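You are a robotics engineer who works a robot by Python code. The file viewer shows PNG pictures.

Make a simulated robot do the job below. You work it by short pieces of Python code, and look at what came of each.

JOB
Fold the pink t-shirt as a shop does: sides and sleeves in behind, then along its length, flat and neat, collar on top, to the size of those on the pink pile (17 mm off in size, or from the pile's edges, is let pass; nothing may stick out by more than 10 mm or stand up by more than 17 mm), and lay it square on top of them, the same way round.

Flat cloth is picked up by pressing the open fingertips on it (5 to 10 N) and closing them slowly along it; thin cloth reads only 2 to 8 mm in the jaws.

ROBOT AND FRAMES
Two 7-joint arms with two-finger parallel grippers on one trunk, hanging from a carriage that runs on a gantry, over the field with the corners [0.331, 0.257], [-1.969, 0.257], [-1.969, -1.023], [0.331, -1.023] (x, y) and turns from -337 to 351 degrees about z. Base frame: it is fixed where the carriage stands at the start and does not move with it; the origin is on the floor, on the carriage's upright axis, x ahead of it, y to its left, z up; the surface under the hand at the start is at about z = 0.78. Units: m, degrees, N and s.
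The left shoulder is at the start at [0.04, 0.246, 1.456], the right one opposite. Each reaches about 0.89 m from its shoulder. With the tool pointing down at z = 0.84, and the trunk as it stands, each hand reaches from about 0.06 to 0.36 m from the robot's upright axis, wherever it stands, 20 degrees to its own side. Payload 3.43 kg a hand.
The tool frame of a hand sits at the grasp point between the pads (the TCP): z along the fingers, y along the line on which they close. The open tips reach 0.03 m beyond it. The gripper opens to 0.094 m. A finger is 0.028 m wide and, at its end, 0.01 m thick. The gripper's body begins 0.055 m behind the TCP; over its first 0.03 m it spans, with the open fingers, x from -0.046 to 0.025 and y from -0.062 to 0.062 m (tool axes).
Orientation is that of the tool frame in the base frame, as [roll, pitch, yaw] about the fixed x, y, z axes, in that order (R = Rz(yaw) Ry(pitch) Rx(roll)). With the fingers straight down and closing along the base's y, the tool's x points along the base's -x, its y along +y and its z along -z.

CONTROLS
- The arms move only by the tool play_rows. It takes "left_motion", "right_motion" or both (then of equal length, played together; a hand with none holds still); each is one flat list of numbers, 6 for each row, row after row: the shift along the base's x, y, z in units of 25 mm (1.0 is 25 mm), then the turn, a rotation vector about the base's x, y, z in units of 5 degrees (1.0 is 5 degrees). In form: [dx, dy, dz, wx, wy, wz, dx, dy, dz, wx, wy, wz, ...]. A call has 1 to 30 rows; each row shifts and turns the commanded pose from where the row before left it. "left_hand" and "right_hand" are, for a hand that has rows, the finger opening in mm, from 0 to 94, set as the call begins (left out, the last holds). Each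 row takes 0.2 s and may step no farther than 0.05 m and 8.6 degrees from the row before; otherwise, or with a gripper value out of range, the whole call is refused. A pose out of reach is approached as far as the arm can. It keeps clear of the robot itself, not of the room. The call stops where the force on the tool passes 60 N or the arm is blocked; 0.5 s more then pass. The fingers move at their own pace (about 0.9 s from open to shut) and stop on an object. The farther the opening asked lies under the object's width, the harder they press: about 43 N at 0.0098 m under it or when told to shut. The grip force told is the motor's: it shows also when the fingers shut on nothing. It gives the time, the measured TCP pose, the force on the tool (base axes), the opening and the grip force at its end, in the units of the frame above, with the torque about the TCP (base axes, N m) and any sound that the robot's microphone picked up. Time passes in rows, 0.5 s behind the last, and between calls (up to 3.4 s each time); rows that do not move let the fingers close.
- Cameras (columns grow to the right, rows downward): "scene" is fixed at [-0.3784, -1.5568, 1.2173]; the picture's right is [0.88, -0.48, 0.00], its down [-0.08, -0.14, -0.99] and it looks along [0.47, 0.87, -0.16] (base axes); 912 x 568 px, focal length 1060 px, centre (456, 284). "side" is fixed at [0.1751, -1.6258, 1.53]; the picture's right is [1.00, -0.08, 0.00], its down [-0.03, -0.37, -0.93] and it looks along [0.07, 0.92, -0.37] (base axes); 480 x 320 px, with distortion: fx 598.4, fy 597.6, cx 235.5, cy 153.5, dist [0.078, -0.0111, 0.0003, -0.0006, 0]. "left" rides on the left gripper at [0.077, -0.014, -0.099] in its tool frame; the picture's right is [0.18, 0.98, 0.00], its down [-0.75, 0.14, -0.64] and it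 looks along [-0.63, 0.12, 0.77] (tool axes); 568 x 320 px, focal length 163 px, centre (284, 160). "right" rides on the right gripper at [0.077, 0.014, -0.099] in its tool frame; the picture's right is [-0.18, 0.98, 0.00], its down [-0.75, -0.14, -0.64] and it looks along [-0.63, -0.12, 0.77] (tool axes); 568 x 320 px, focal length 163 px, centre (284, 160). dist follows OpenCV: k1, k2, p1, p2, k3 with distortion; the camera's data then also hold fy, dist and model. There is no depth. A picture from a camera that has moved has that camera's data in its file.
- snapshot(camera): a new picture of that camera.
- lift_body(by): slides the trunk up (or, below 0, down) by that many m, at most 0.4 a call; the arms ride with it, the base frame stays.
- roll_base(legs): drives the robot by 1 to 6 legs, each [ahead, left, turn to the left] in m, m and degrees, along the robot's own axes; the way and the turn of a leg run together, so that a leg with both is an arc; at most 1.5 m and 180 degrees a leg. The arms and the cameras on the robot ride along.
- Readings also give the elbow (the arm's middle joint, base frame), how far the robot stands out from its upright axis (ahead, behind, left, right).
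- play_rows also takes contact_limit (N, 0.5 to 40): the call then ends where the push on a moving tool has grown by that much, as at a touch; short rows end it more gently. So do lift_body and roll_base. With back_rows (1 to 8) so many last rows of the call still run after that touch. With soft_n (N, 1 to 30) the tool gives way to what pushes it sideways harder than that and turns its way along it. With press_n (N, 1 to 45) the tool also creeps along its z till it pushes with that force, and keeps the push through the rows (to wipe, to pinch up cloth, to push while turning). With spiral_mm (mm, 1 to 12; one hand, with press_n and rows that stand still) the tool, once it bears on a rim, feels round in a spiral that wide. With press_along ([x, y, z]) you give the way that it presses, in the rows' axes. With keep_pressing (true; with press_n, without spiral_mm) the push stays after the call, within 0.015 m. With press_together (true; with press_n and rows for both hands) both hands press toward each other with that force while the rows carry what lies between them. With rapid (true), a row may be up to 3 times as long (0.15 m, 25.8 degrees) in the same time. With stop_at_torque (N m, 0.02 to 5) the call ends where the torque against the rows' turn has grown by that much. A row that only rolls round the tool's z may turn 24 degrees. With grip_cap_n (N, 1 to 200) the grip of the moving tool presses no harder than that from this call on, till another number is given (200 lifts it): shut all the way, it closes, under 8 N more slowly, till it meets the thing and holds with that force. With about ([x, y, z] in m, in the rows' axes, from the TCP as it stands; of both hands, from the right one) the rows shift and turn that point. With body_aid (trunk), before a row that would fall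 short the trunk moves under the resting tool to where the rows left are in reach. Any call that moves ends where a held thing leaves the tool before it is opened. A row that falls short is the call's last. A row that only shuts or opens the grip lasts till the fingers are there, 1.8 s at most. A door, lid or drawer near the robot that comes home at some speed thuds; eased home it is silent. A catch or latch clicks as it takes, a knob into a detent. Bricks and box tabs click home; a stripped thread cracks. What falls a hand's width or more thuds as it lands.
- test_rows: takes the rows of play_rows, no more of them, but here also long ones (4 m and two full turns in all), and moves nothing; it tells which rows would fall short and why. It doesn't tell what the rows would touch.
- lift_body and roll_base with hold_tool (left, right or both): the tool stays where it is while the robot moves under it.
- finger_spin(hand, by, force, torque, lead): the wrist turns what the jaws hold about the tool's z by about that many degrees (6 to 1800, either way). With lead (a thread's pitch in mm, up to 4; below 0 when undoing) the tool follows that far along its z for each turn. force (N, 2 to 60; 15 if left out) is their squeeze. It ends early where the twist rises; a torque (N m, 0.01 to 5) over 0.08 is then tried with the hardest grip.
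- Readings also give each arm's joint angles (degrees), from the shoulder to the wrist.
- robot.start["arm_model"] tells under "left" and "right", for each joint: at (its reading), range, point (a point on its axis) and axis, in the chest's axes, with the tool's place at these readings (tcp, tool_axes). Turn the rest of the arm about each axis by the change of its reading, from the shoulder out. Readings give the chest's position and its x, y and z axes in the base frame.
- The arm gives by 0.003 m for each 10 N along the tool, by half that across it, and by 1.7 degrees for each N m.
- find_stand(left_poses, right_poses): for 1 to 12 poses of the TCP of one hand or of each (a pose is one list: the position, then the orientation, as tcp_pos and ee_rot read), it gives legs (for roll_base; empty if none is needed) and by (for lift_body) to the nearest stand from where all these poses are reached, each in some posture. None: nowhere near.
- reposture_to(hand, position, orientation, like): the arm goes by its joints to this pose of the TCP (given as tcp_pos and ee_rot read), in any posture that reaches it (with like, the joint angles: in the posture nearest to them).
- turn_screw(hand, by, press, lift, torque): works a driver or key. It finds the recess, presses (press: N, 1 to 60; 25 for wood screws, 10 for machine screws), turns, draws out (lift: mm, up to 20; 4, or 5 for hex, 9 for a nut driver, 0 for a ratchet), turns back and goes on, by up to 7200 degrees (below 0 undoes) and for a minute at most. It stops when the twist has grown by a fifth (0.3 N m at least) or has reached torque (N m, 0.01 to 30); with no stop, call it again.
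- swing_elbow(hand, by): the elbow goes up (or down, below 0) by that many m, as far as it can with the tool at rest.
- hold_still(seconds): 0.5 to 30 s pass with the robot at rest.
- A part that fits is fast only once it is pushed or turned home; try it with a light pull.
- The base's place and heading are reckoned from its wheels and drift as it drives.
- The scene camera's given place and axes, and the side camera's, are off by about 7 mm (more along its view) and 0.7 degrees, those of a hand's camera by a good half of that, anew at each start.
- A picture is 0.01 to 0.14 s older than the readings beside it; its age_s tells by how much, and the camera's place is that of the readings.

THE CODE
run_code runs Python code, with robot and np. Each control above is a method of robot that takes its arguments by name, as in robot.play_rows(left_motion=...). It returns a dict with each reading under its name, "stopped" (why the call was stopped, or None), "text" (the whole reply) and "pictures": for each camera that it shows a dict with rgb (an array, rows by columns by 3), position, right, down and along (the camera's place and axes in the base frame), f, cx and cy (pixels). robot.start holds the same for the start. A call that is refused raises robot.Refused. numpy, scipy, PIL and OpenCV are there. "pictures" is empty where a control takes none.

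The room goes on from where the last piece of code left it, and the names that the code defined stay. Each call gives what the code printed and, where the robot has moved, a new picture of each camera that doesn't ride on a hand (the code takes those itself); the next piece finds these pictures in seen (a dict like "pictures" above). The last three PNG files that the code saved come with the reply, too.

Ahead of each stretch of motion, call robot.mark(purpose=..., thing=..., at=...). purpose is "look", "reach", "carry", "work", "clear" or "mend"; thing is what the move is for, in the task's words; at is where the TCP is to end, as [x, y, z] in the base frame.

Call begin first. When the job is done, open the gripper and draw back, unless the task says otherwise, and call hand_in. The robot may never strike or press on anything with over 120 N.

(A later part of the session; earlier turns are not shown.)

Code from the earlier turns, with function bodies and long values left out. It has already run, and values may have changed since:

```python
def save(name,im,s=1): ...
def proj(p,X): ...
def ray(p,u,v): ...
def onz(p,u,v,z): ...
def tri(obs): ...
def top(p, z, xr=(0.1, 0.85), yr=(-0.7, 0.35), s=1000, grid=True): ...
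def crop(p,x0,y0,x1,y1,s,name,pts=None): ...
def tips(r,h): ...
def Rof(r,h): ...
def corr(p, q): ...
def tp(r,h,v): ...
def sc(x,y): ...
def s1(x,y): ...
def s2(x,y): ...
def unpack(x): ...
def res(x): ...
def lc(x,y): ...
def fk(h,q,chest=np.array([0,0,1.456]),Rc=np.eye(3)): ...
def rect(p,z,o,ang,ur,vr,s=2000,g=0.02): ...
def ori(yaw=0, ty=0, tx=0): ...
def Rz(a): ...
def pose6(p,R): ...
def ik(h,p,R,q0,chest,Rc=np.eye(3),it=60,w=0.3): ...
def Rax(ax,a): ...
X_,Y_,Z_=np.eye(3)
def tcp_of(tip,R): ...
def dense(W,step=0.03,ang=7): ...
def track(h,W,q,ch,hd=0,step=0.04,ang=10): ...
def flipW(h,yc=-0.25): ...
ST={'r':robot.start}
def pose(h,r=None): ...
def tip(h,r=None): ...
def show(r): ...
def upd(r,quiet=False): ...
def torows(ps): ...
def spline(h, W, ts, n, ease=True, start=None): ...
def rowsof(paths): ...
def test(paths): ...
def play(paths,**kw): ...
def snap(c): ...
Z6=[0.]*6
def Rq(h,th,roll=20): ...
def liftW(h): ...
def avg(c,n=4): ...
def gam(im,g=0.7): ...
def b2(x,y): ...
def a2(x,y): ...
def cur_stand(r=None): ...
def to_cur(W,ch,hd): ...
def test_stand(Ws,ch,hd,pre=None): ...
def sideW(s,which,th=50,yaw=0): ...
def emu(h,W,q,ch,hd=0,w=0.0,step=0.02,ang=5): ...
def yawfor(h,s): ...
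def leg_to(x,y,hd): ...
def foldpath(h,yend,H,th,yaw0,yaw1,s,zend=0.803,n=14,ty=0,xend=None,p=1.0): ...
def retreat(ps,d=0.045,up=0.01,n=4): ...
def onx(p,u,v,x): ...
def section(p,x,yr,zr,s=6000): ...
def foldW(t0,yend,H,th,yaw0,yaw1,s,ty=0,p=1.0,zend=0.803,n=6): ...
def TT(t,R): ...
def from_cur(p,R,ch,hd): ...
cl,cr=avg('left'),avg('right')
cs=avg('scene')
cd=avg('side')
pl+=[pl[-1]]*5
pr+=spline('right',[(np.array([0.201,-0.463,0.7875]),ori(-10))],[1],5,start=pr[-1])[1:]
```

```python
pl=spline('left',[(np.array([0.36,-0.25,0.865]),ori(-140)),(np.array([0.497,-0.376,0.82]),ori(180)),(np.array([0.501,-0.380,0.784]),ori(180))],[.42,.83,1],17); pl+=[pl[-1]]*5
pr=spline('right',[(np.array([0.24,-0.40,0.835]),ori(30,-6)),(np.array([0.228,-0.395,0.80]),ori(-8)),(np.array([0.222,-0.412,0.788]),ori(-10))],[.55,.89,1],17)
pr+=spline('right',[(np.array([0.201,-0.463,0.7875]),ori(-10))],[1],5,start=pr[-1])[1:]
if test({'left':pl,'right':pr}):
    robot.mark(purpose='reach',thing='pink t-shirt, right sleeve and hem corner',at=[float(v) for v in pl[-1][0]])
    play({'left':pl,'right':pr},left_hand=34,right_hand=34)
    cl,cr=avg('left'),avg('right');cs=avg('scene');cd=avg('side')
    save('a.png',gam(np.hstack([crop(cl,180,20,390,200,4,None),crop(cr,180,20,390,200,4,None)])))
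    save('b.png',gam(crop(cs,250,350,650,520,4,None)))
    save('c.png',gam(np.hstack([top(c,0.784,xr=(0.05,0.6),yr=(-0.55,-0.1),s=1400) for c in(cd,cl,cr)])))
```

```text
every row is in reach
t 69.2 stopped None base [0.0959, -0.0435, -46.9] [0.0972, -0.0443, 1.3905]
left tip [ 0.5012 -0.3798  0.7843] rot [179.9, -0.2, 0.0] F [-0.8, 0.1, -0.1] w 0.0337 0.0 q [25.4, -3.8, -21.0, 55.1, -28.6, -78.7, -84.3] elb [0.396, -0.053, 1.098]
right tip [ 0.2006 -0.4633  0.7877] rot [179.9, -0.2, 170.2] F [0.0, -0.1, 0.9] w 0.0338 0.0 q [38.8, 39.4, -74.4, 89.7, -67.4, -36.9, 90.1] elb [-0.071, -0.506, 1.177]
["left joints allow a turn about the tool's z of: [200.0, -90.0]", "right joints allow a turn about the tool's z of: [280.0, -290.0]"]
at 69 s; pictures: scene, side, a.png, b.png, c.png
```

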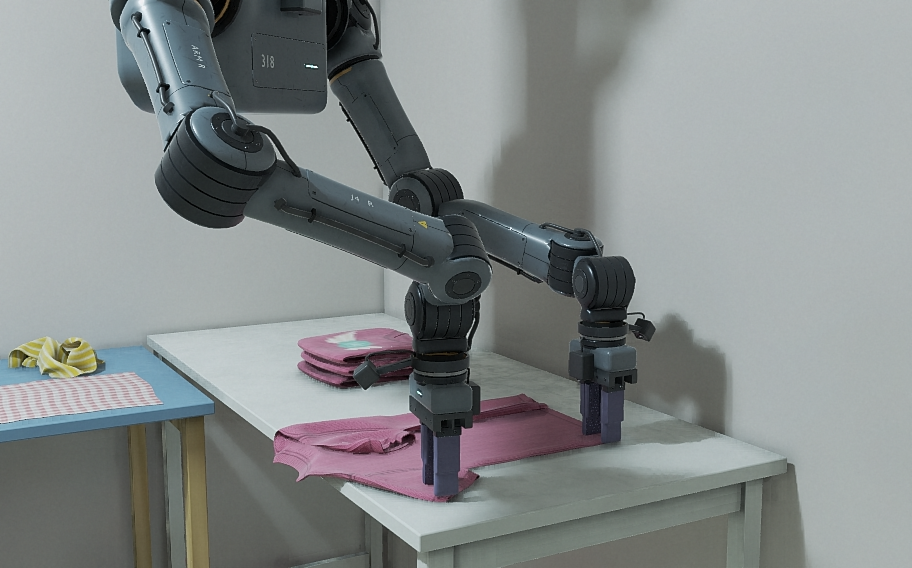

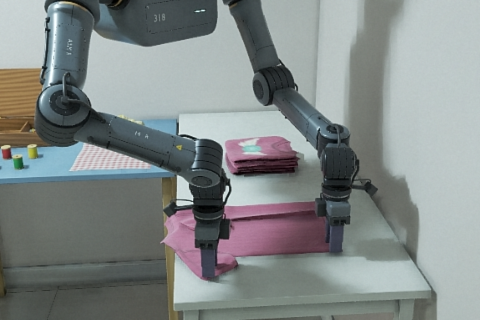

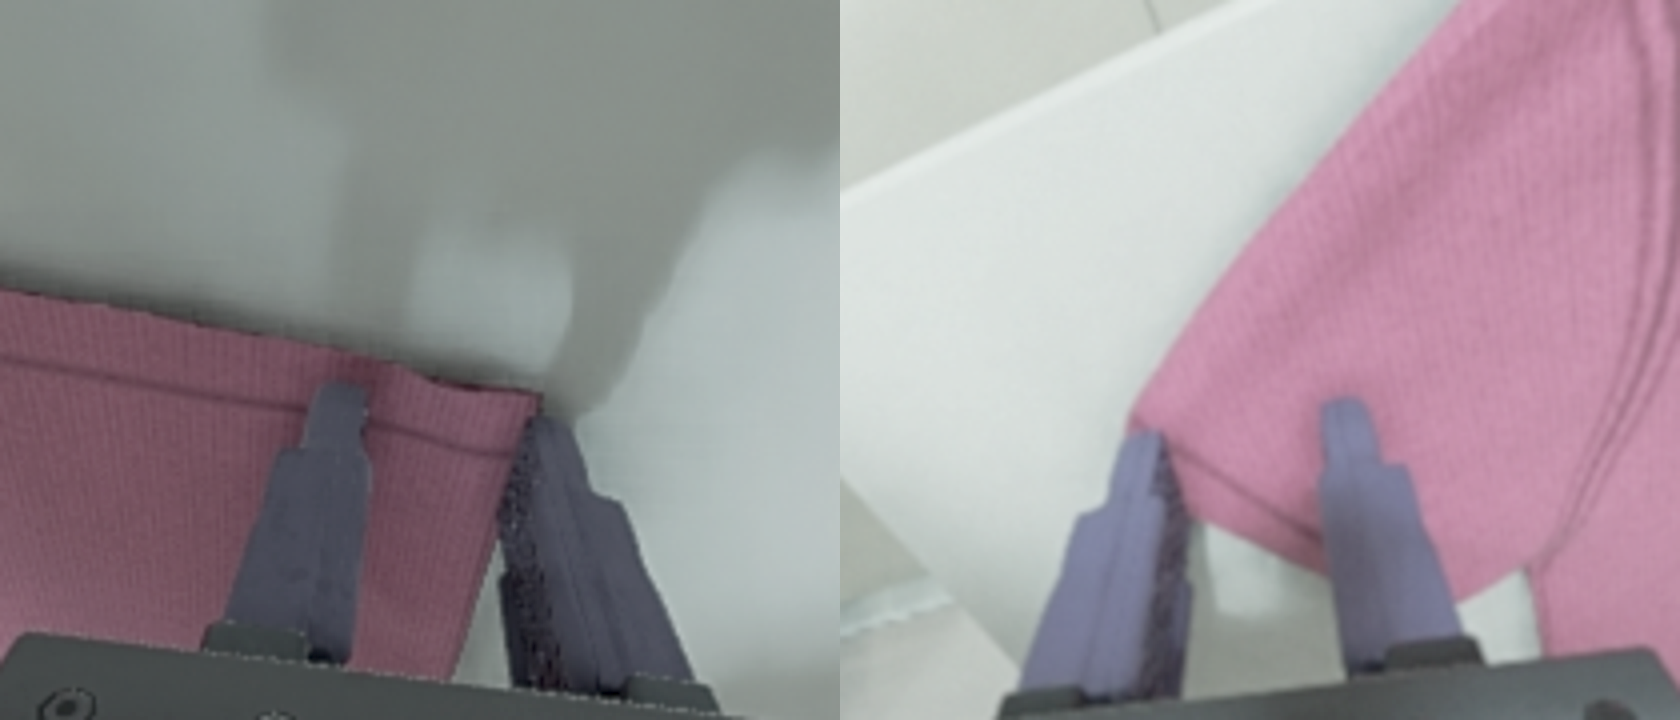

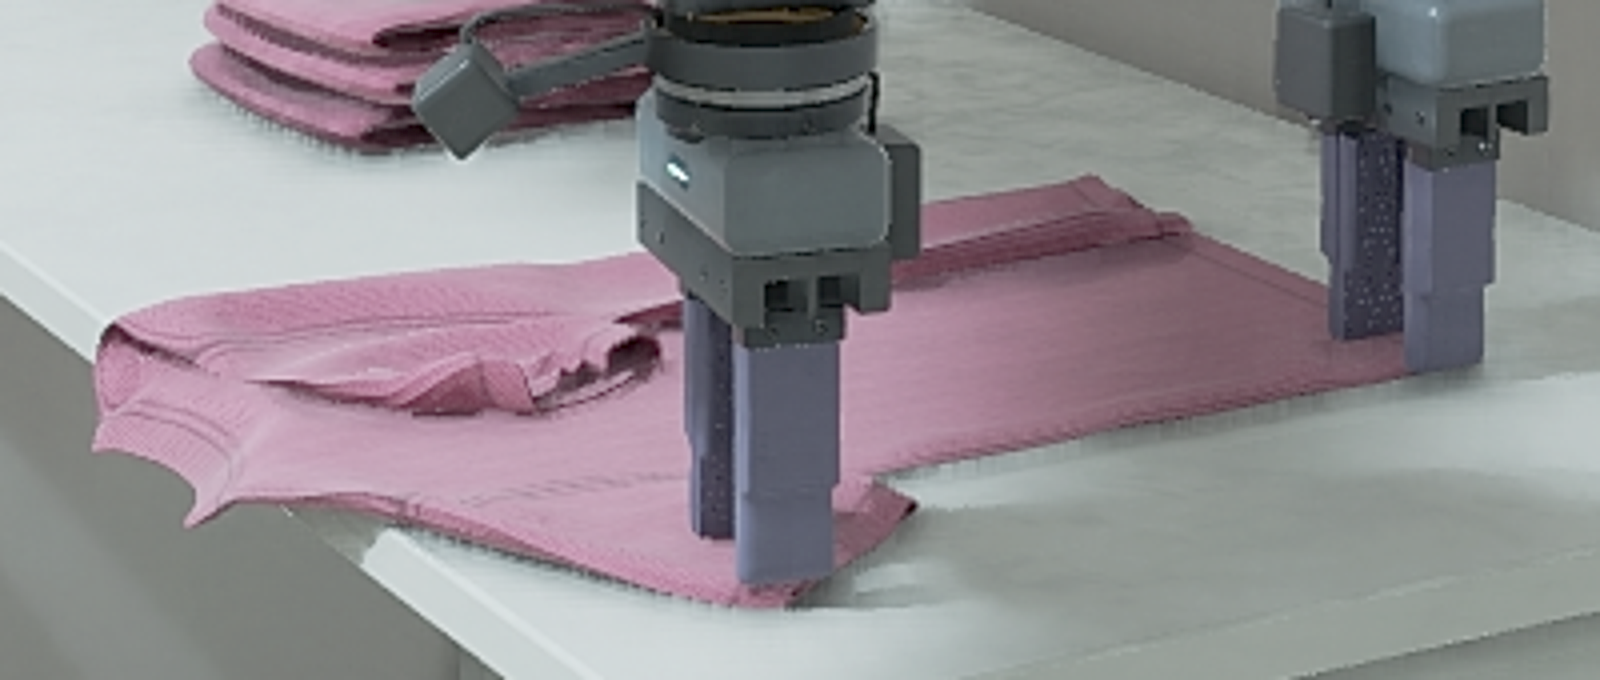

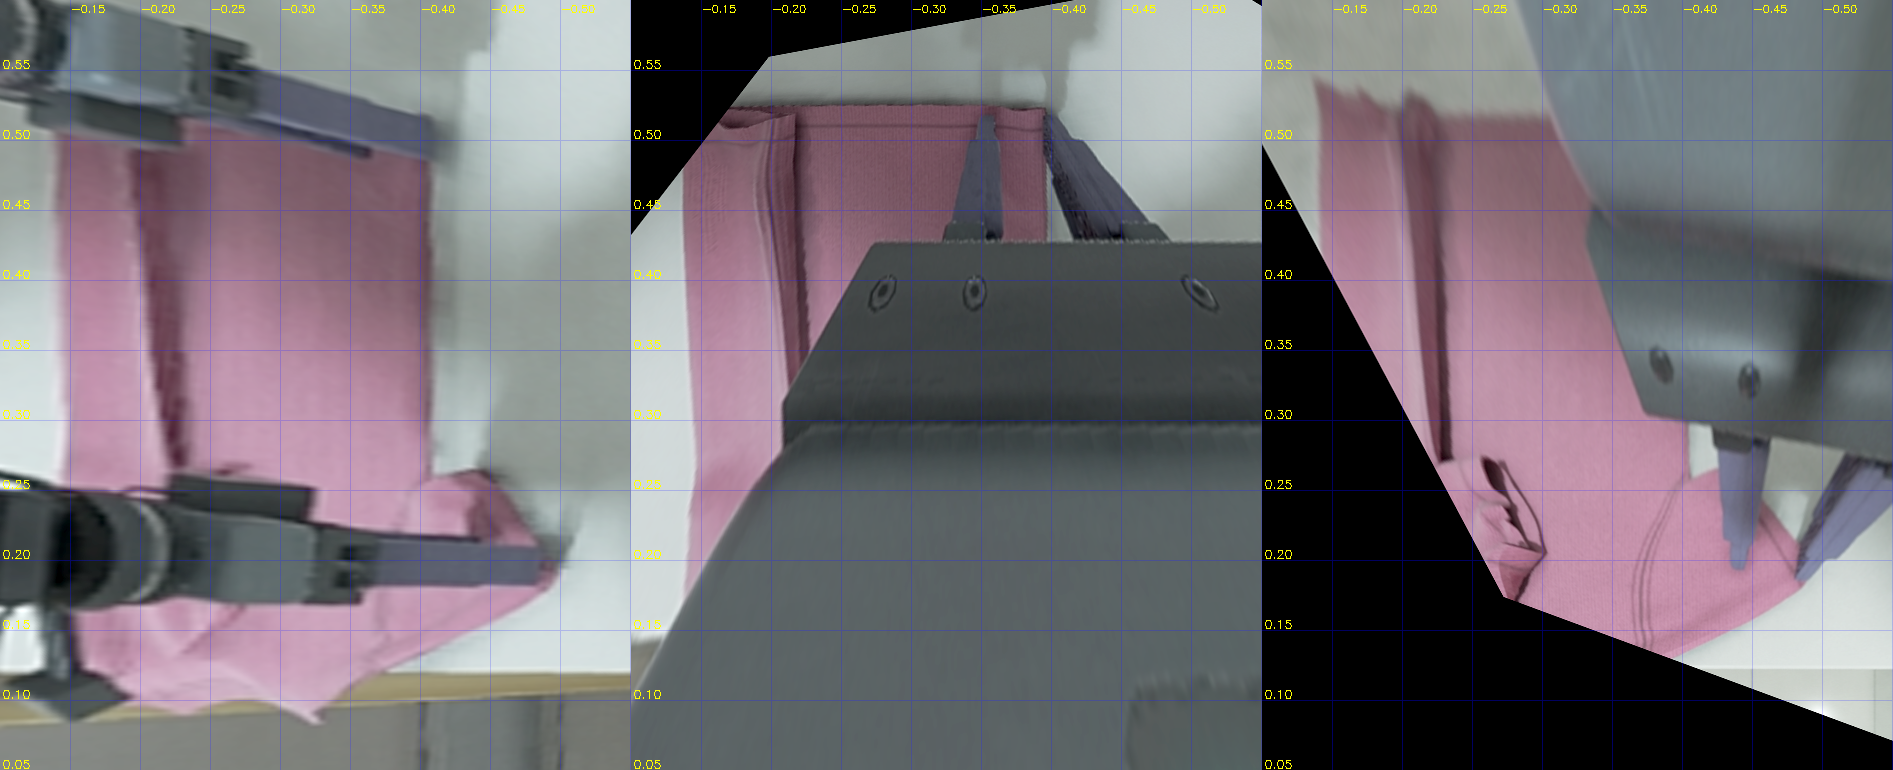

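```python
robot.mark(purpose='work',thing='pink t-shirt, pinch right sleeve and hem corner',at=[0.198,-0.469,0.812])
paths={'right':spline('right',[(np.array([0.198,-0.469,0.7805]),ori(-10))],[1],2),'left':spline('left',[(np.array([0.501,-0.379,0.781]),ori(180))],[1],2)}
play(paths)
r=upd(robot.play_rows(left_motion=Z6*4,right_motion=Z6*4,left_hand=0,right_hand=0,press_n=7,grip_cap_n=7.5))
cl,cr=avg('left'),avg('right');cs=avg('scene');cd=avg('side')
save('a.png',gam(np.hstack([crop(cl,180,20,390,200,4,None),crop(cr,180,20,390,200,4,None)])))
save('b.png',gam(crop(cs,250,350,650,520,4,None)))
save('c.png',gam(np.hstack([top(c,0.792,xr=(0.05,0.6),yr=(-0.55,-0.1),s=1400) for c in(cd,cl,cr)])))
```

```text
t 69.9 stopped None base [0.0959, -0.0435, -46.9] [0.0975, -0.0442, 1.3908]
left tip [ 0.5013 -0.3799  0.7827] rot [-179.8, 0.2, 0.0] F [-0.6, 0.9, 3.7] w 0.0338 0.4 q [25.8, -4.1, -20.8, 54.0, -28.6, -78.5, -84.5] elb [0.397, -0.056, 1.1]
right tip [ 0.2003 -0.4675  0.7831] rot [179.9, 0.5, 169.8] F [-1.7, 2.0, 7.0] w 0.0338 0.7 q [38.3, 39.9, -74.4, 89.1, -65.4, -36.6, 88.5] elb [-0.074, -0.505, 1.177]
["left joints allow a turn about the tool's z of: [200.0, -90.0]", "right joints allow a turn about the tool's z of: [270.0, -290.0]"]
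t 74.1 stopped None base [0.0959, -0.0435, -46.9] [0.0976, -0.0445, 1.3905]
left tip [ 0.5021 -0.3805  0.7827] rot [-180.0, 0.0, -0.1] F [-0.1, -0.5, 5.1] w 0.0051 9.7 q [25.7, -3.9, -20.9, 54.2, -28.8, -78.3, -84.4] elb [0.397, -0.055, 1.099]
right tip [ 0.2003 -0.4687  0.7831] rot [180.0, 0.6, 170.0] F [1.4, 2.5, 7.3] w 0.0037 10.7 q [38.2, 39.9, -74.3, 89.2, -65.4, -36.7, 88.2] elb [-0.075, -0.505, 1.177]
["left joints allow a turn about the tool's z of: [200.0, -100.0]", "right joints allow a turn about the tool's z of: [270.0, -290.0]"]
at 74 s; pictures: scene, side, a.png, b.png, c.png
```

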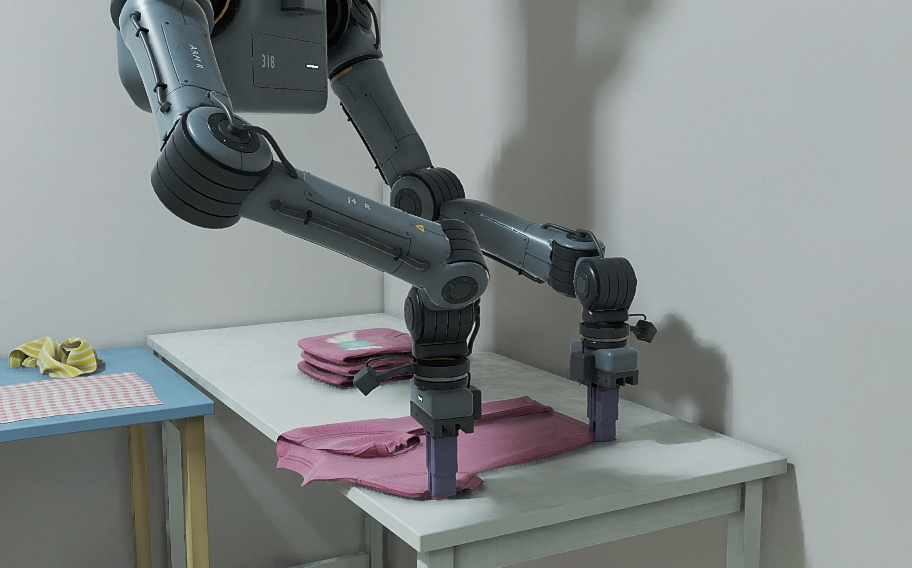

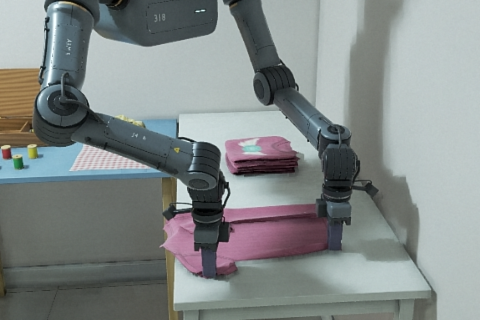

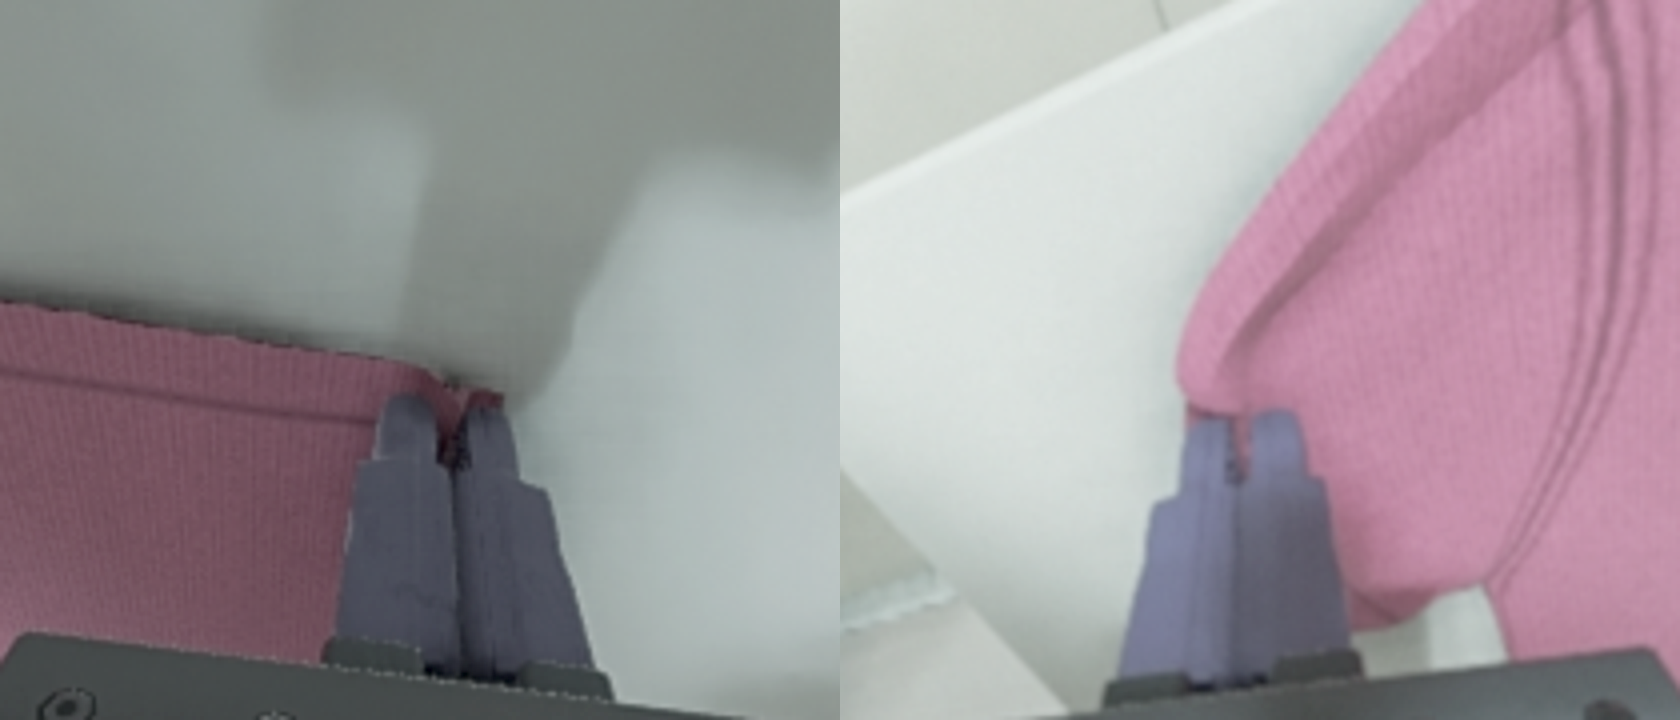

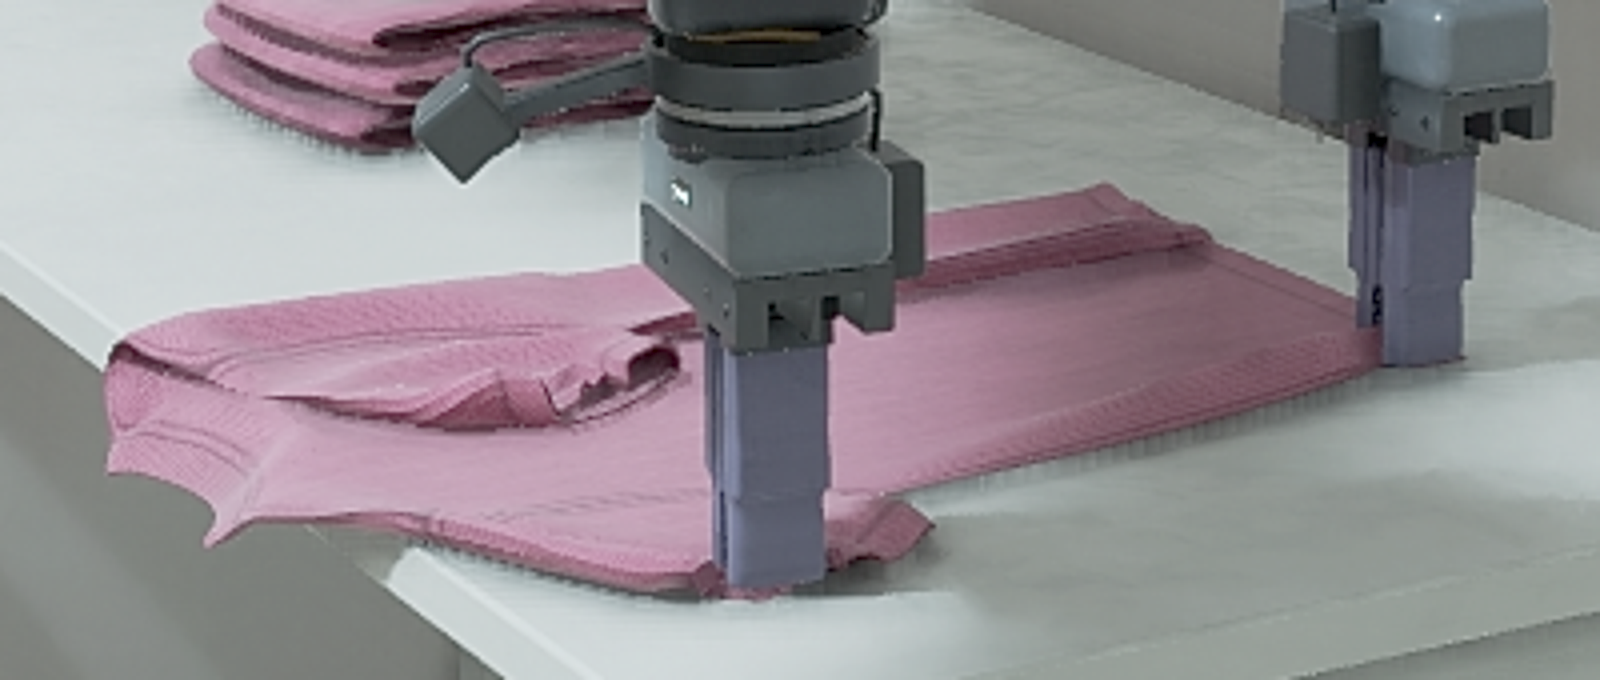

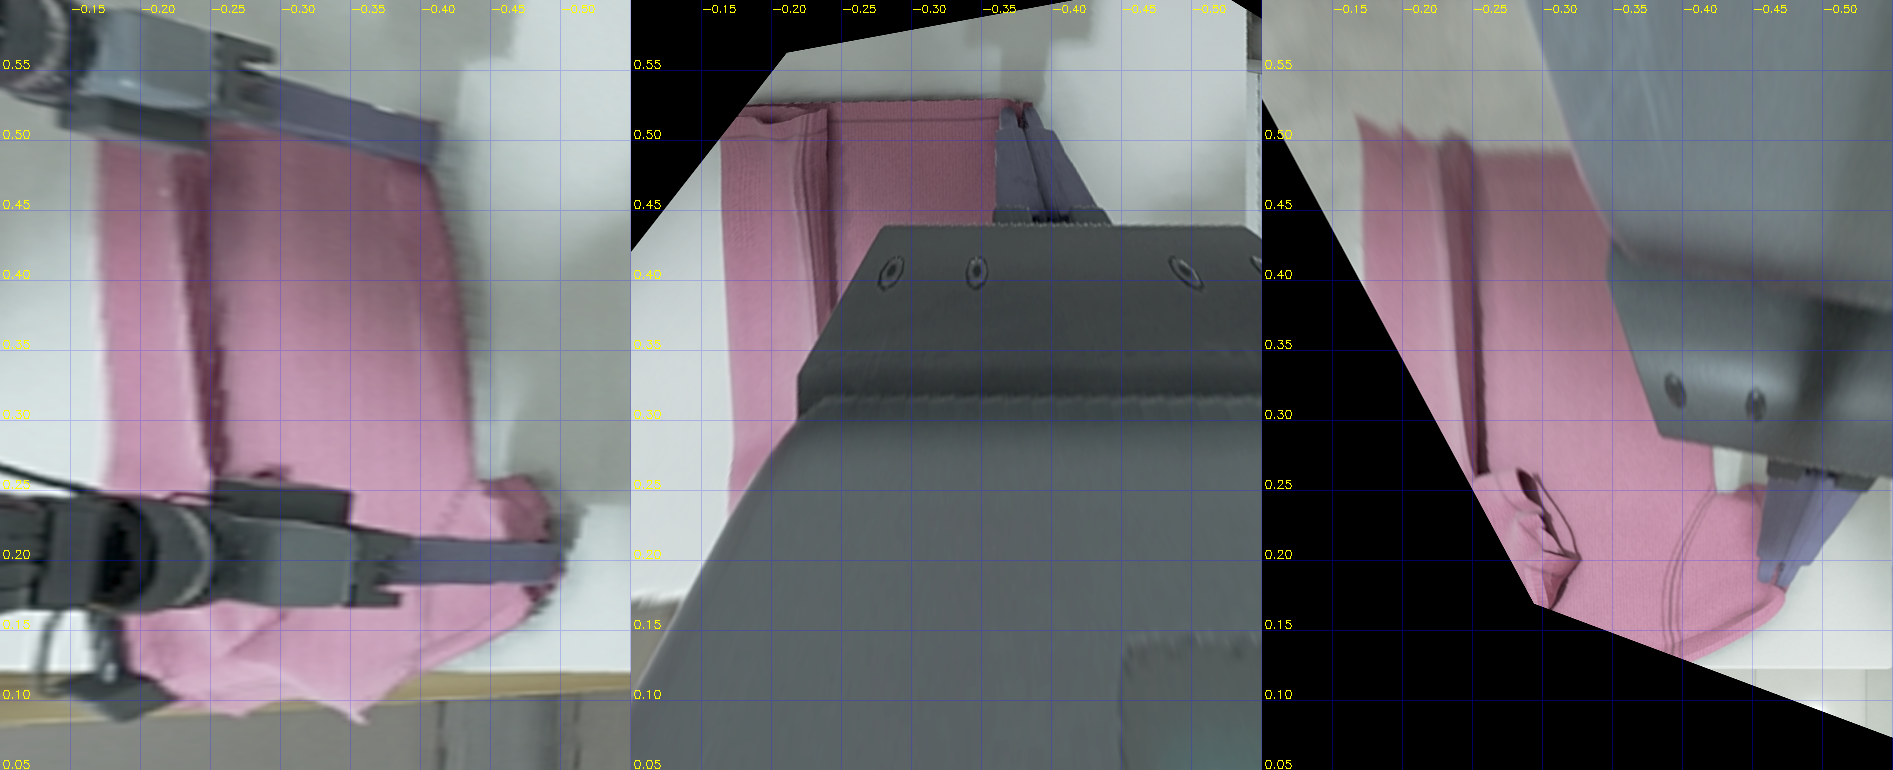

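```python
pl=foldpath('left',-0.3155,0.036,55,180,180,-1,zend=0.802)
ok=None
for th,ty in((45,-8),(42,-10),(36,-6),(30,0)):
    pr=foldpath('right',-0.239,0.102,th,-10,10,-1,ty=ty,p=1.5,zend=0.812)
    print(th,ty)
    if test({'left':pl,'right':pr}): ok=1;break
if ok:
    robot.mark(purpose='work',thing='pink t-shirt, fold right side and sleeve in',at=[float(v) for v in pr[-1][0]])
    play({'left':pl,'right':pr},left_hand=0,right_hand=0,grip_cap_n=20)
    cl,cr=avg('left'),avg('right');cs=avg('scene');cd=avg('side')
    save('a.png',gam(np.hstack([cl['rgb'],cr['rgb']])),1.6)
    save('b.png',gam(crop(cs,250,350,650,520,4,None)))
    save('c.png',gam(np.hstack([top(c,0.789,xr=(0.05,0.6),yr=(-0.45,-0.1),s=1400) for c in(cs,cd,cl,cr)])))
```

```text
45 -8
every row is in reach
t 80.7 stopped None base [0.0959, -0.0435, -46.9] [0.0972, -0.0443, 1.3912]
left tip [ 0.5012 -0.3135  0.799 ] rot [125.3, 0.0, -0.1] F [-0.8, -0.3, -2.0] w 0.0043 20.4 q [-8.5, 7.2, -2.5, 83.2, -38.1, -18.8, -95.1] elb [0.322, 0.137, 1.054]
right tip [ 0.1979 -0.2381  0.8099] rot [-134.5, -1.7, -167.8] F [1.1, 0.6, 3.0] w 0.0031 18.3 q [20.0, 13.1, -98.7, 94.7, -44.5, -114.9, 80.6] elb [-0.014, -0.355, 1.073]
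["left joints allow a turn about the tool's z of: [160.0, -80.0]", "right joints allow a turn about the tool's z of: [140.0, -40.0]"]
at 81 s; pictures: scene, side, a.png, b.png, c.png
```

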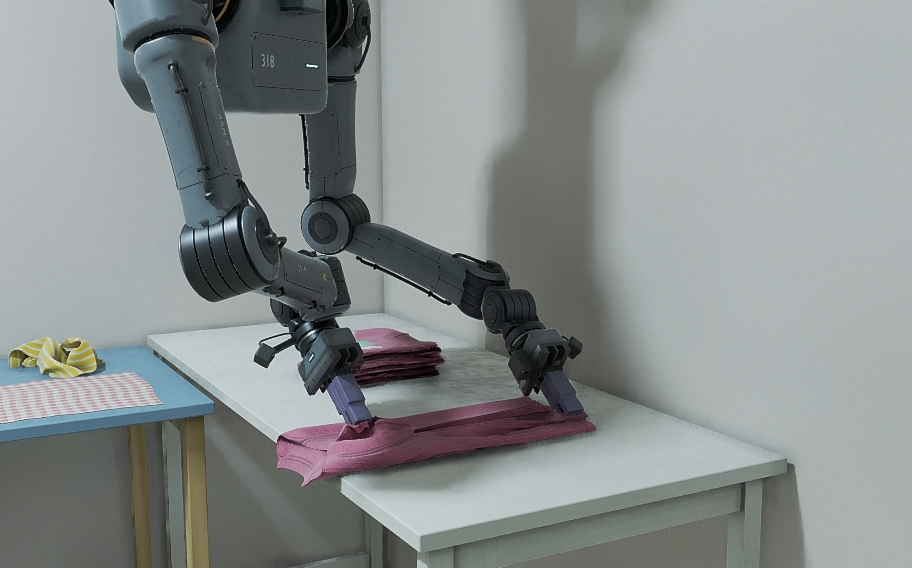

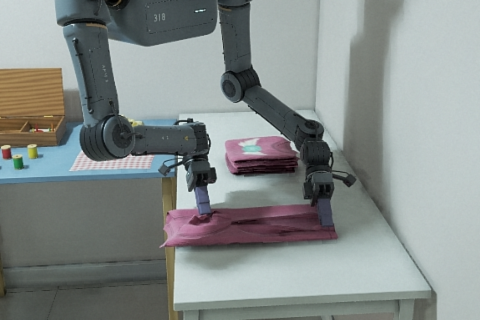

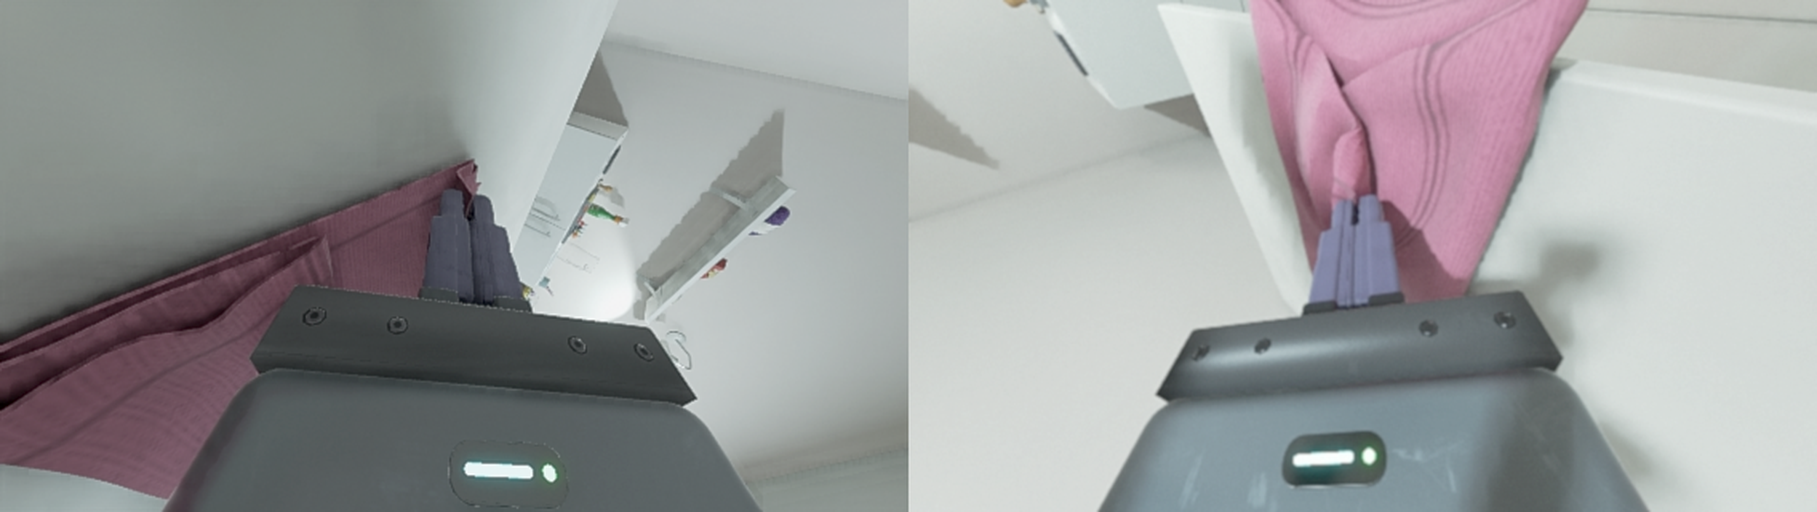

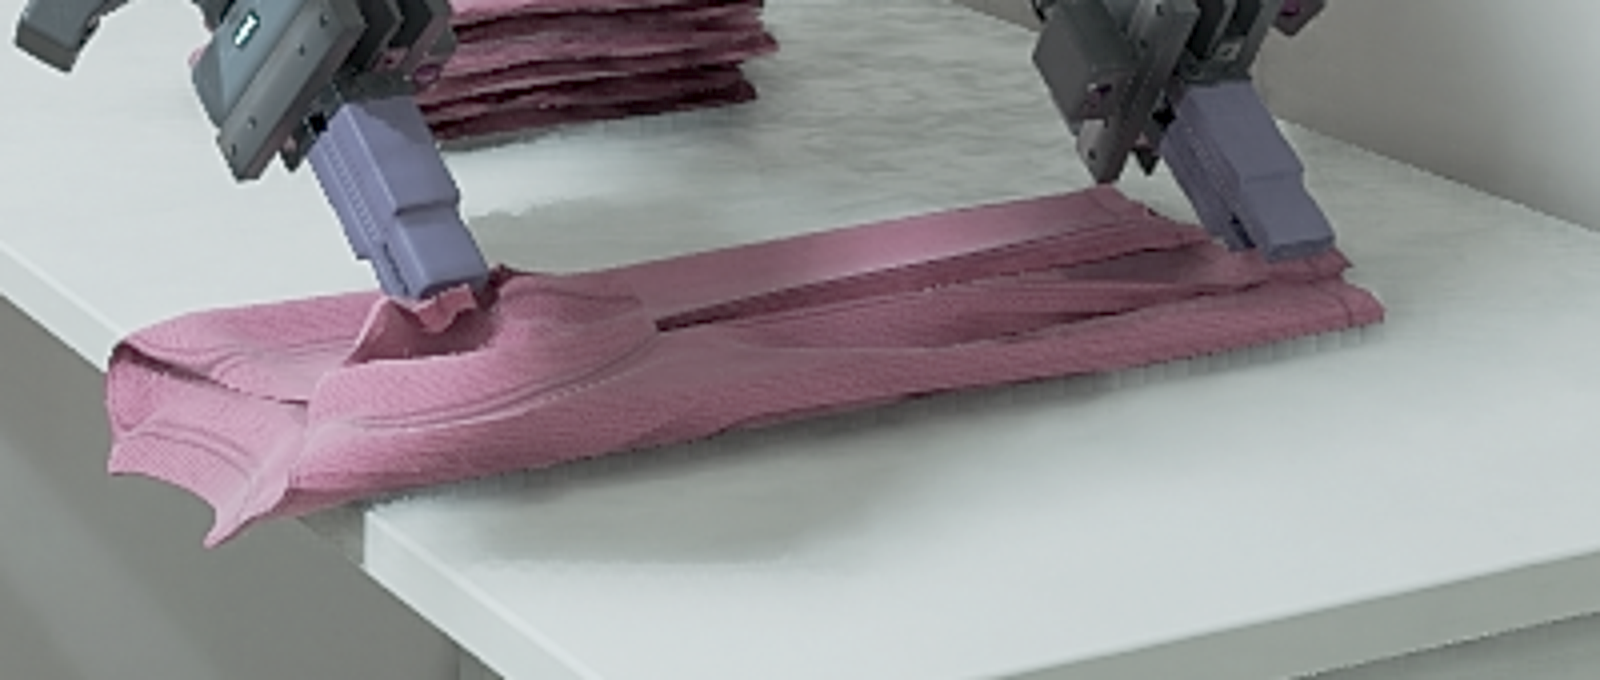

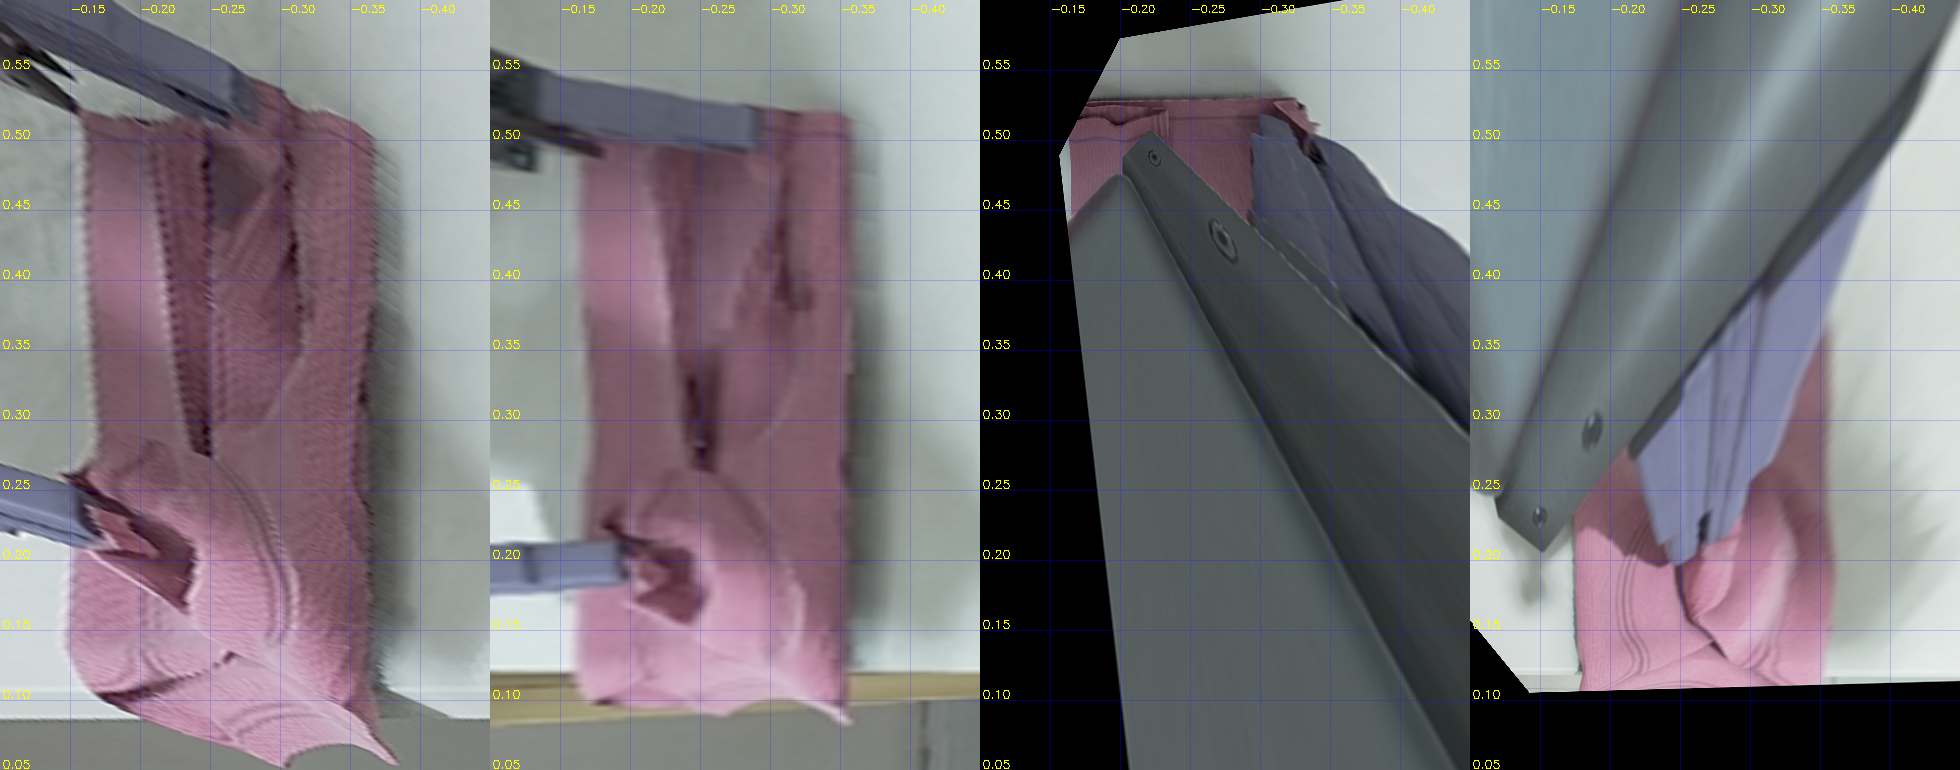

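```python
save('a.png',gam(section(cl,0.522,(-0.37,-0.15),(0.765,0.83),7000)))
save('b.png',gam(crop(cs,270,400,440,495,9,None)))
save('c.png',gam(crop(cs,440,385,610,460,9,None)))
```

```text
at 81 s; pictures: a.png, b.png, c.png
```

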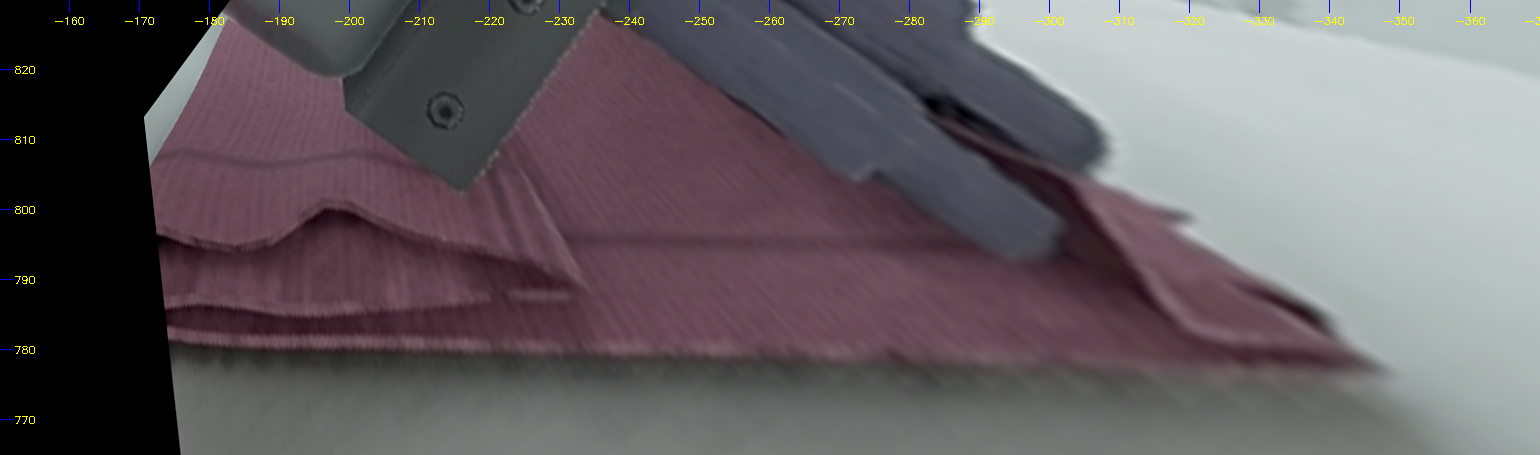

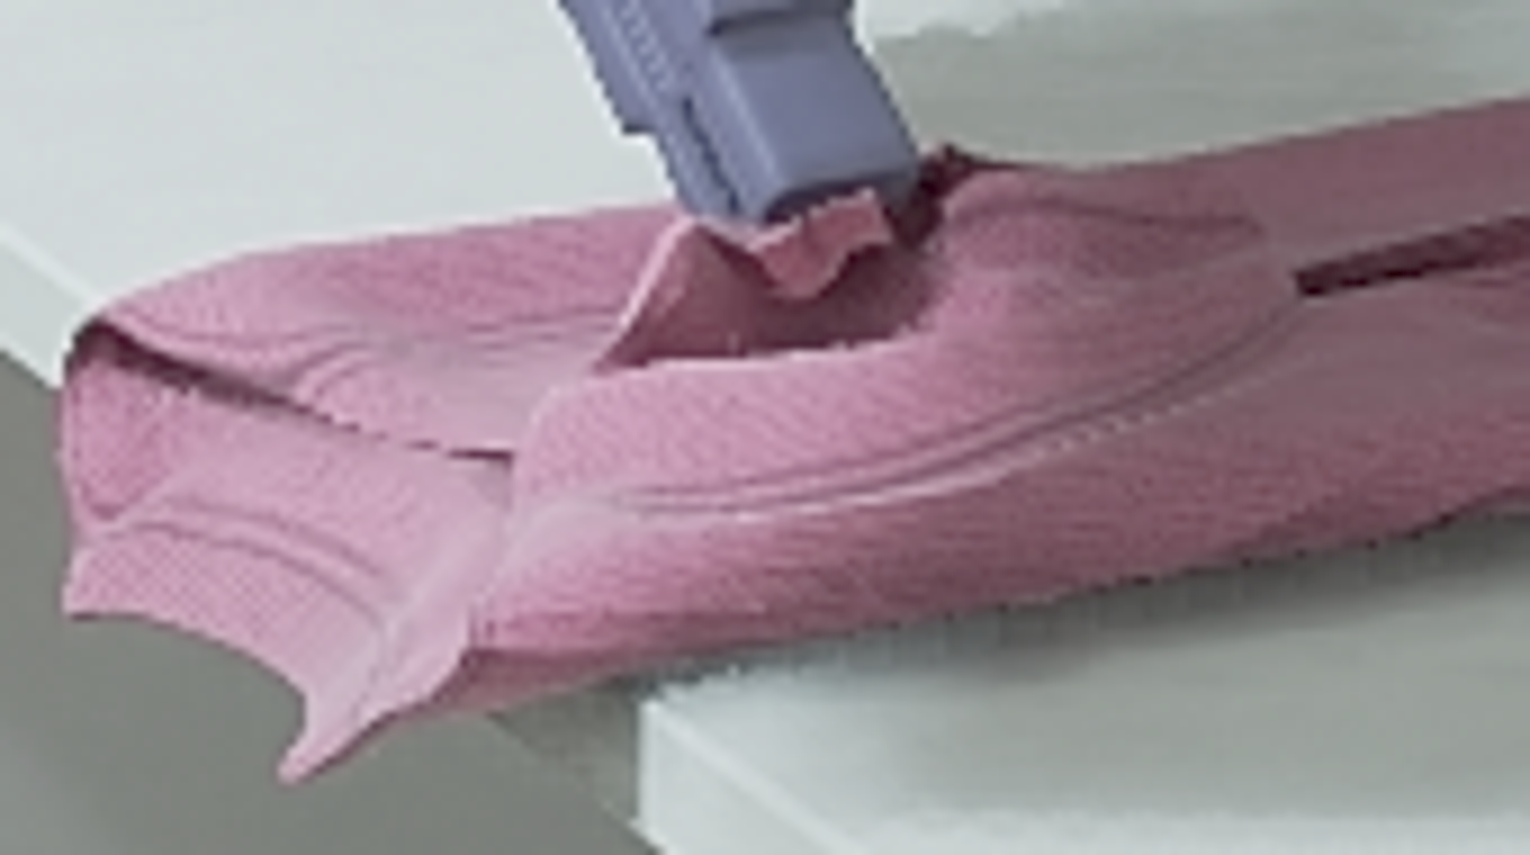

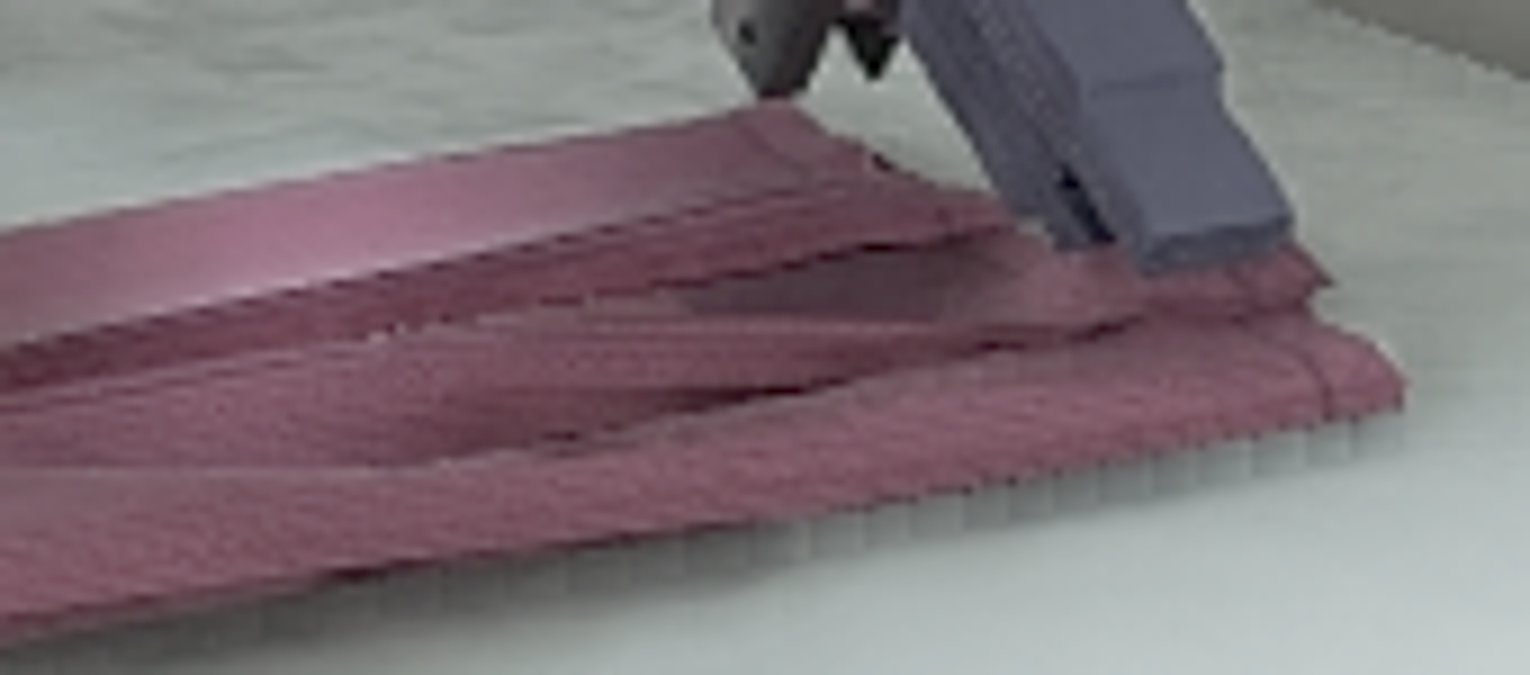

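```python
tl,tr=tip('left'),tip('right')
p1={'left':spline('left',[(tl+[0,0.004,0.001],pose('left')[1])],[1],2),'right':spline('right',[(tr+[-0.001,0.010,0.0],Rax(X_,-38)@Rax(Y_,-8)@ori(10))],[1],2)}
tl=tl+[0,0.004,0.001]; tr=tr+[-0.001,0.010,0]
pl=[p1['left'][-1]]*3+spline('left',[(tl+[0,0.025,0.001],Rax(X_,-40)@ori(180)),(tl+[0,0.05,0.005],Rax(X_,-25)@ori(180)),(tl+[0,0.065,0.045],Rax(X_,-8)@ori(180))],[.35,.7,1],10,start=p1['left'][-1])
pr=[p1['right'][-1]]*3+spline('right',[(tr+[-0.002,0.025,-0.001],Rax(X_,-20)@Rax(Y_,-4)@ori(10)),(tr+[-0.004,0.052,0.0],Rax(X_,-8)@ori(10)),(tr+[-0.004,0.064,0.04],ori(10))],[.35,.7,1],10,start=p1['right'][-1])
if test({'left':p1['left']+pl[1:],'right':p1['right']+pr[1:]}):
    play(p1)
    robot.mark(purpose='clear',thing='pink t-shirt',at=[float(v) for v in pr[-1][0]])
    play({'left':pl,'right':pr},left_hand=19,right_hand=19,grip_cap_n=200)
    cl,cr=avg('left'),avg('right');cs=avg('scene');cd=avg('side')
    save('a.png',gam(np.hstack([cl['rgb'],cr['rgb']])),1.6)
    save('b.png',gam(crop(cs,250,350,650,520,4,None)))
    save('c.png',gam(np.hstack([top(c,0.789,xr=(0.05,0.6),yr=(-0.45,-0.1),s=1400) for c in(cs,cd,cl,cr)])))
```

```text
every row is in reach
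t 81.6 stopped None base [0.0959, -0.0435, -46.9] [0.0972, -0.0443, 1.3912]
left tip [ 0.5007 -0.3106  0.8001] rot [125.3, 0.0, 0.0] F [0.1, -0.1, -2.1] w 0.0043 20.9 q [-9.0, 7.4, -2.3, 83.9, -38.3, -18.9, -94.9] elb [0.32, 0.14, 1.054]
right tip [ 0.197  -0.2284  0.8099] rot [-140.8, 0.3, -167.2] F [2.5, 0.6, 0.9] w 0.0031 18.1 q [19.9, 15.6, -97.0, 99.2, -45.1, -110.1, 80.0] elb [-0.025, -0.364, 1.075]
["left joints allow a turn about the tool's z of: [160.0, -80.0]", "right joints allow a turn about the tool's z of: [150.0, -40.0]"]
t 90.1 stopped None base [0.0959, -0.0435, -46.9] [0.0972, -0.0444, 1.3911]
left tip [ 0.5008 -0.2449  0.8448] rot [171.7, -0.1, 0.2] F [0.2, -0.9, -0.2] w 0.0192 0.0 q [1.3, -6.6, 7.4, 95.2, -68.3, -90.5, -72.2] elb [0.305, 0.043, 1.055]
right tip [ 0.1921 -0.1646  0.8497] rot [-179.5, -0.1, -169.9] F [0.6, 0.3, 1.5] w 0.019 0.1 q [-18.5, 11.5, -44.5, 116.3, -46.7, -97.6, 34.8] elb [-0.147, -0.211, 1.065]
["left joints allow a turn about the tool's z of: [110.0, -360.0]", "right joints allow a turn about the tool's z of: [210.0, -220.0]"]
at 90 s; pictures: scene, side, a.png, b.png, c.png
```

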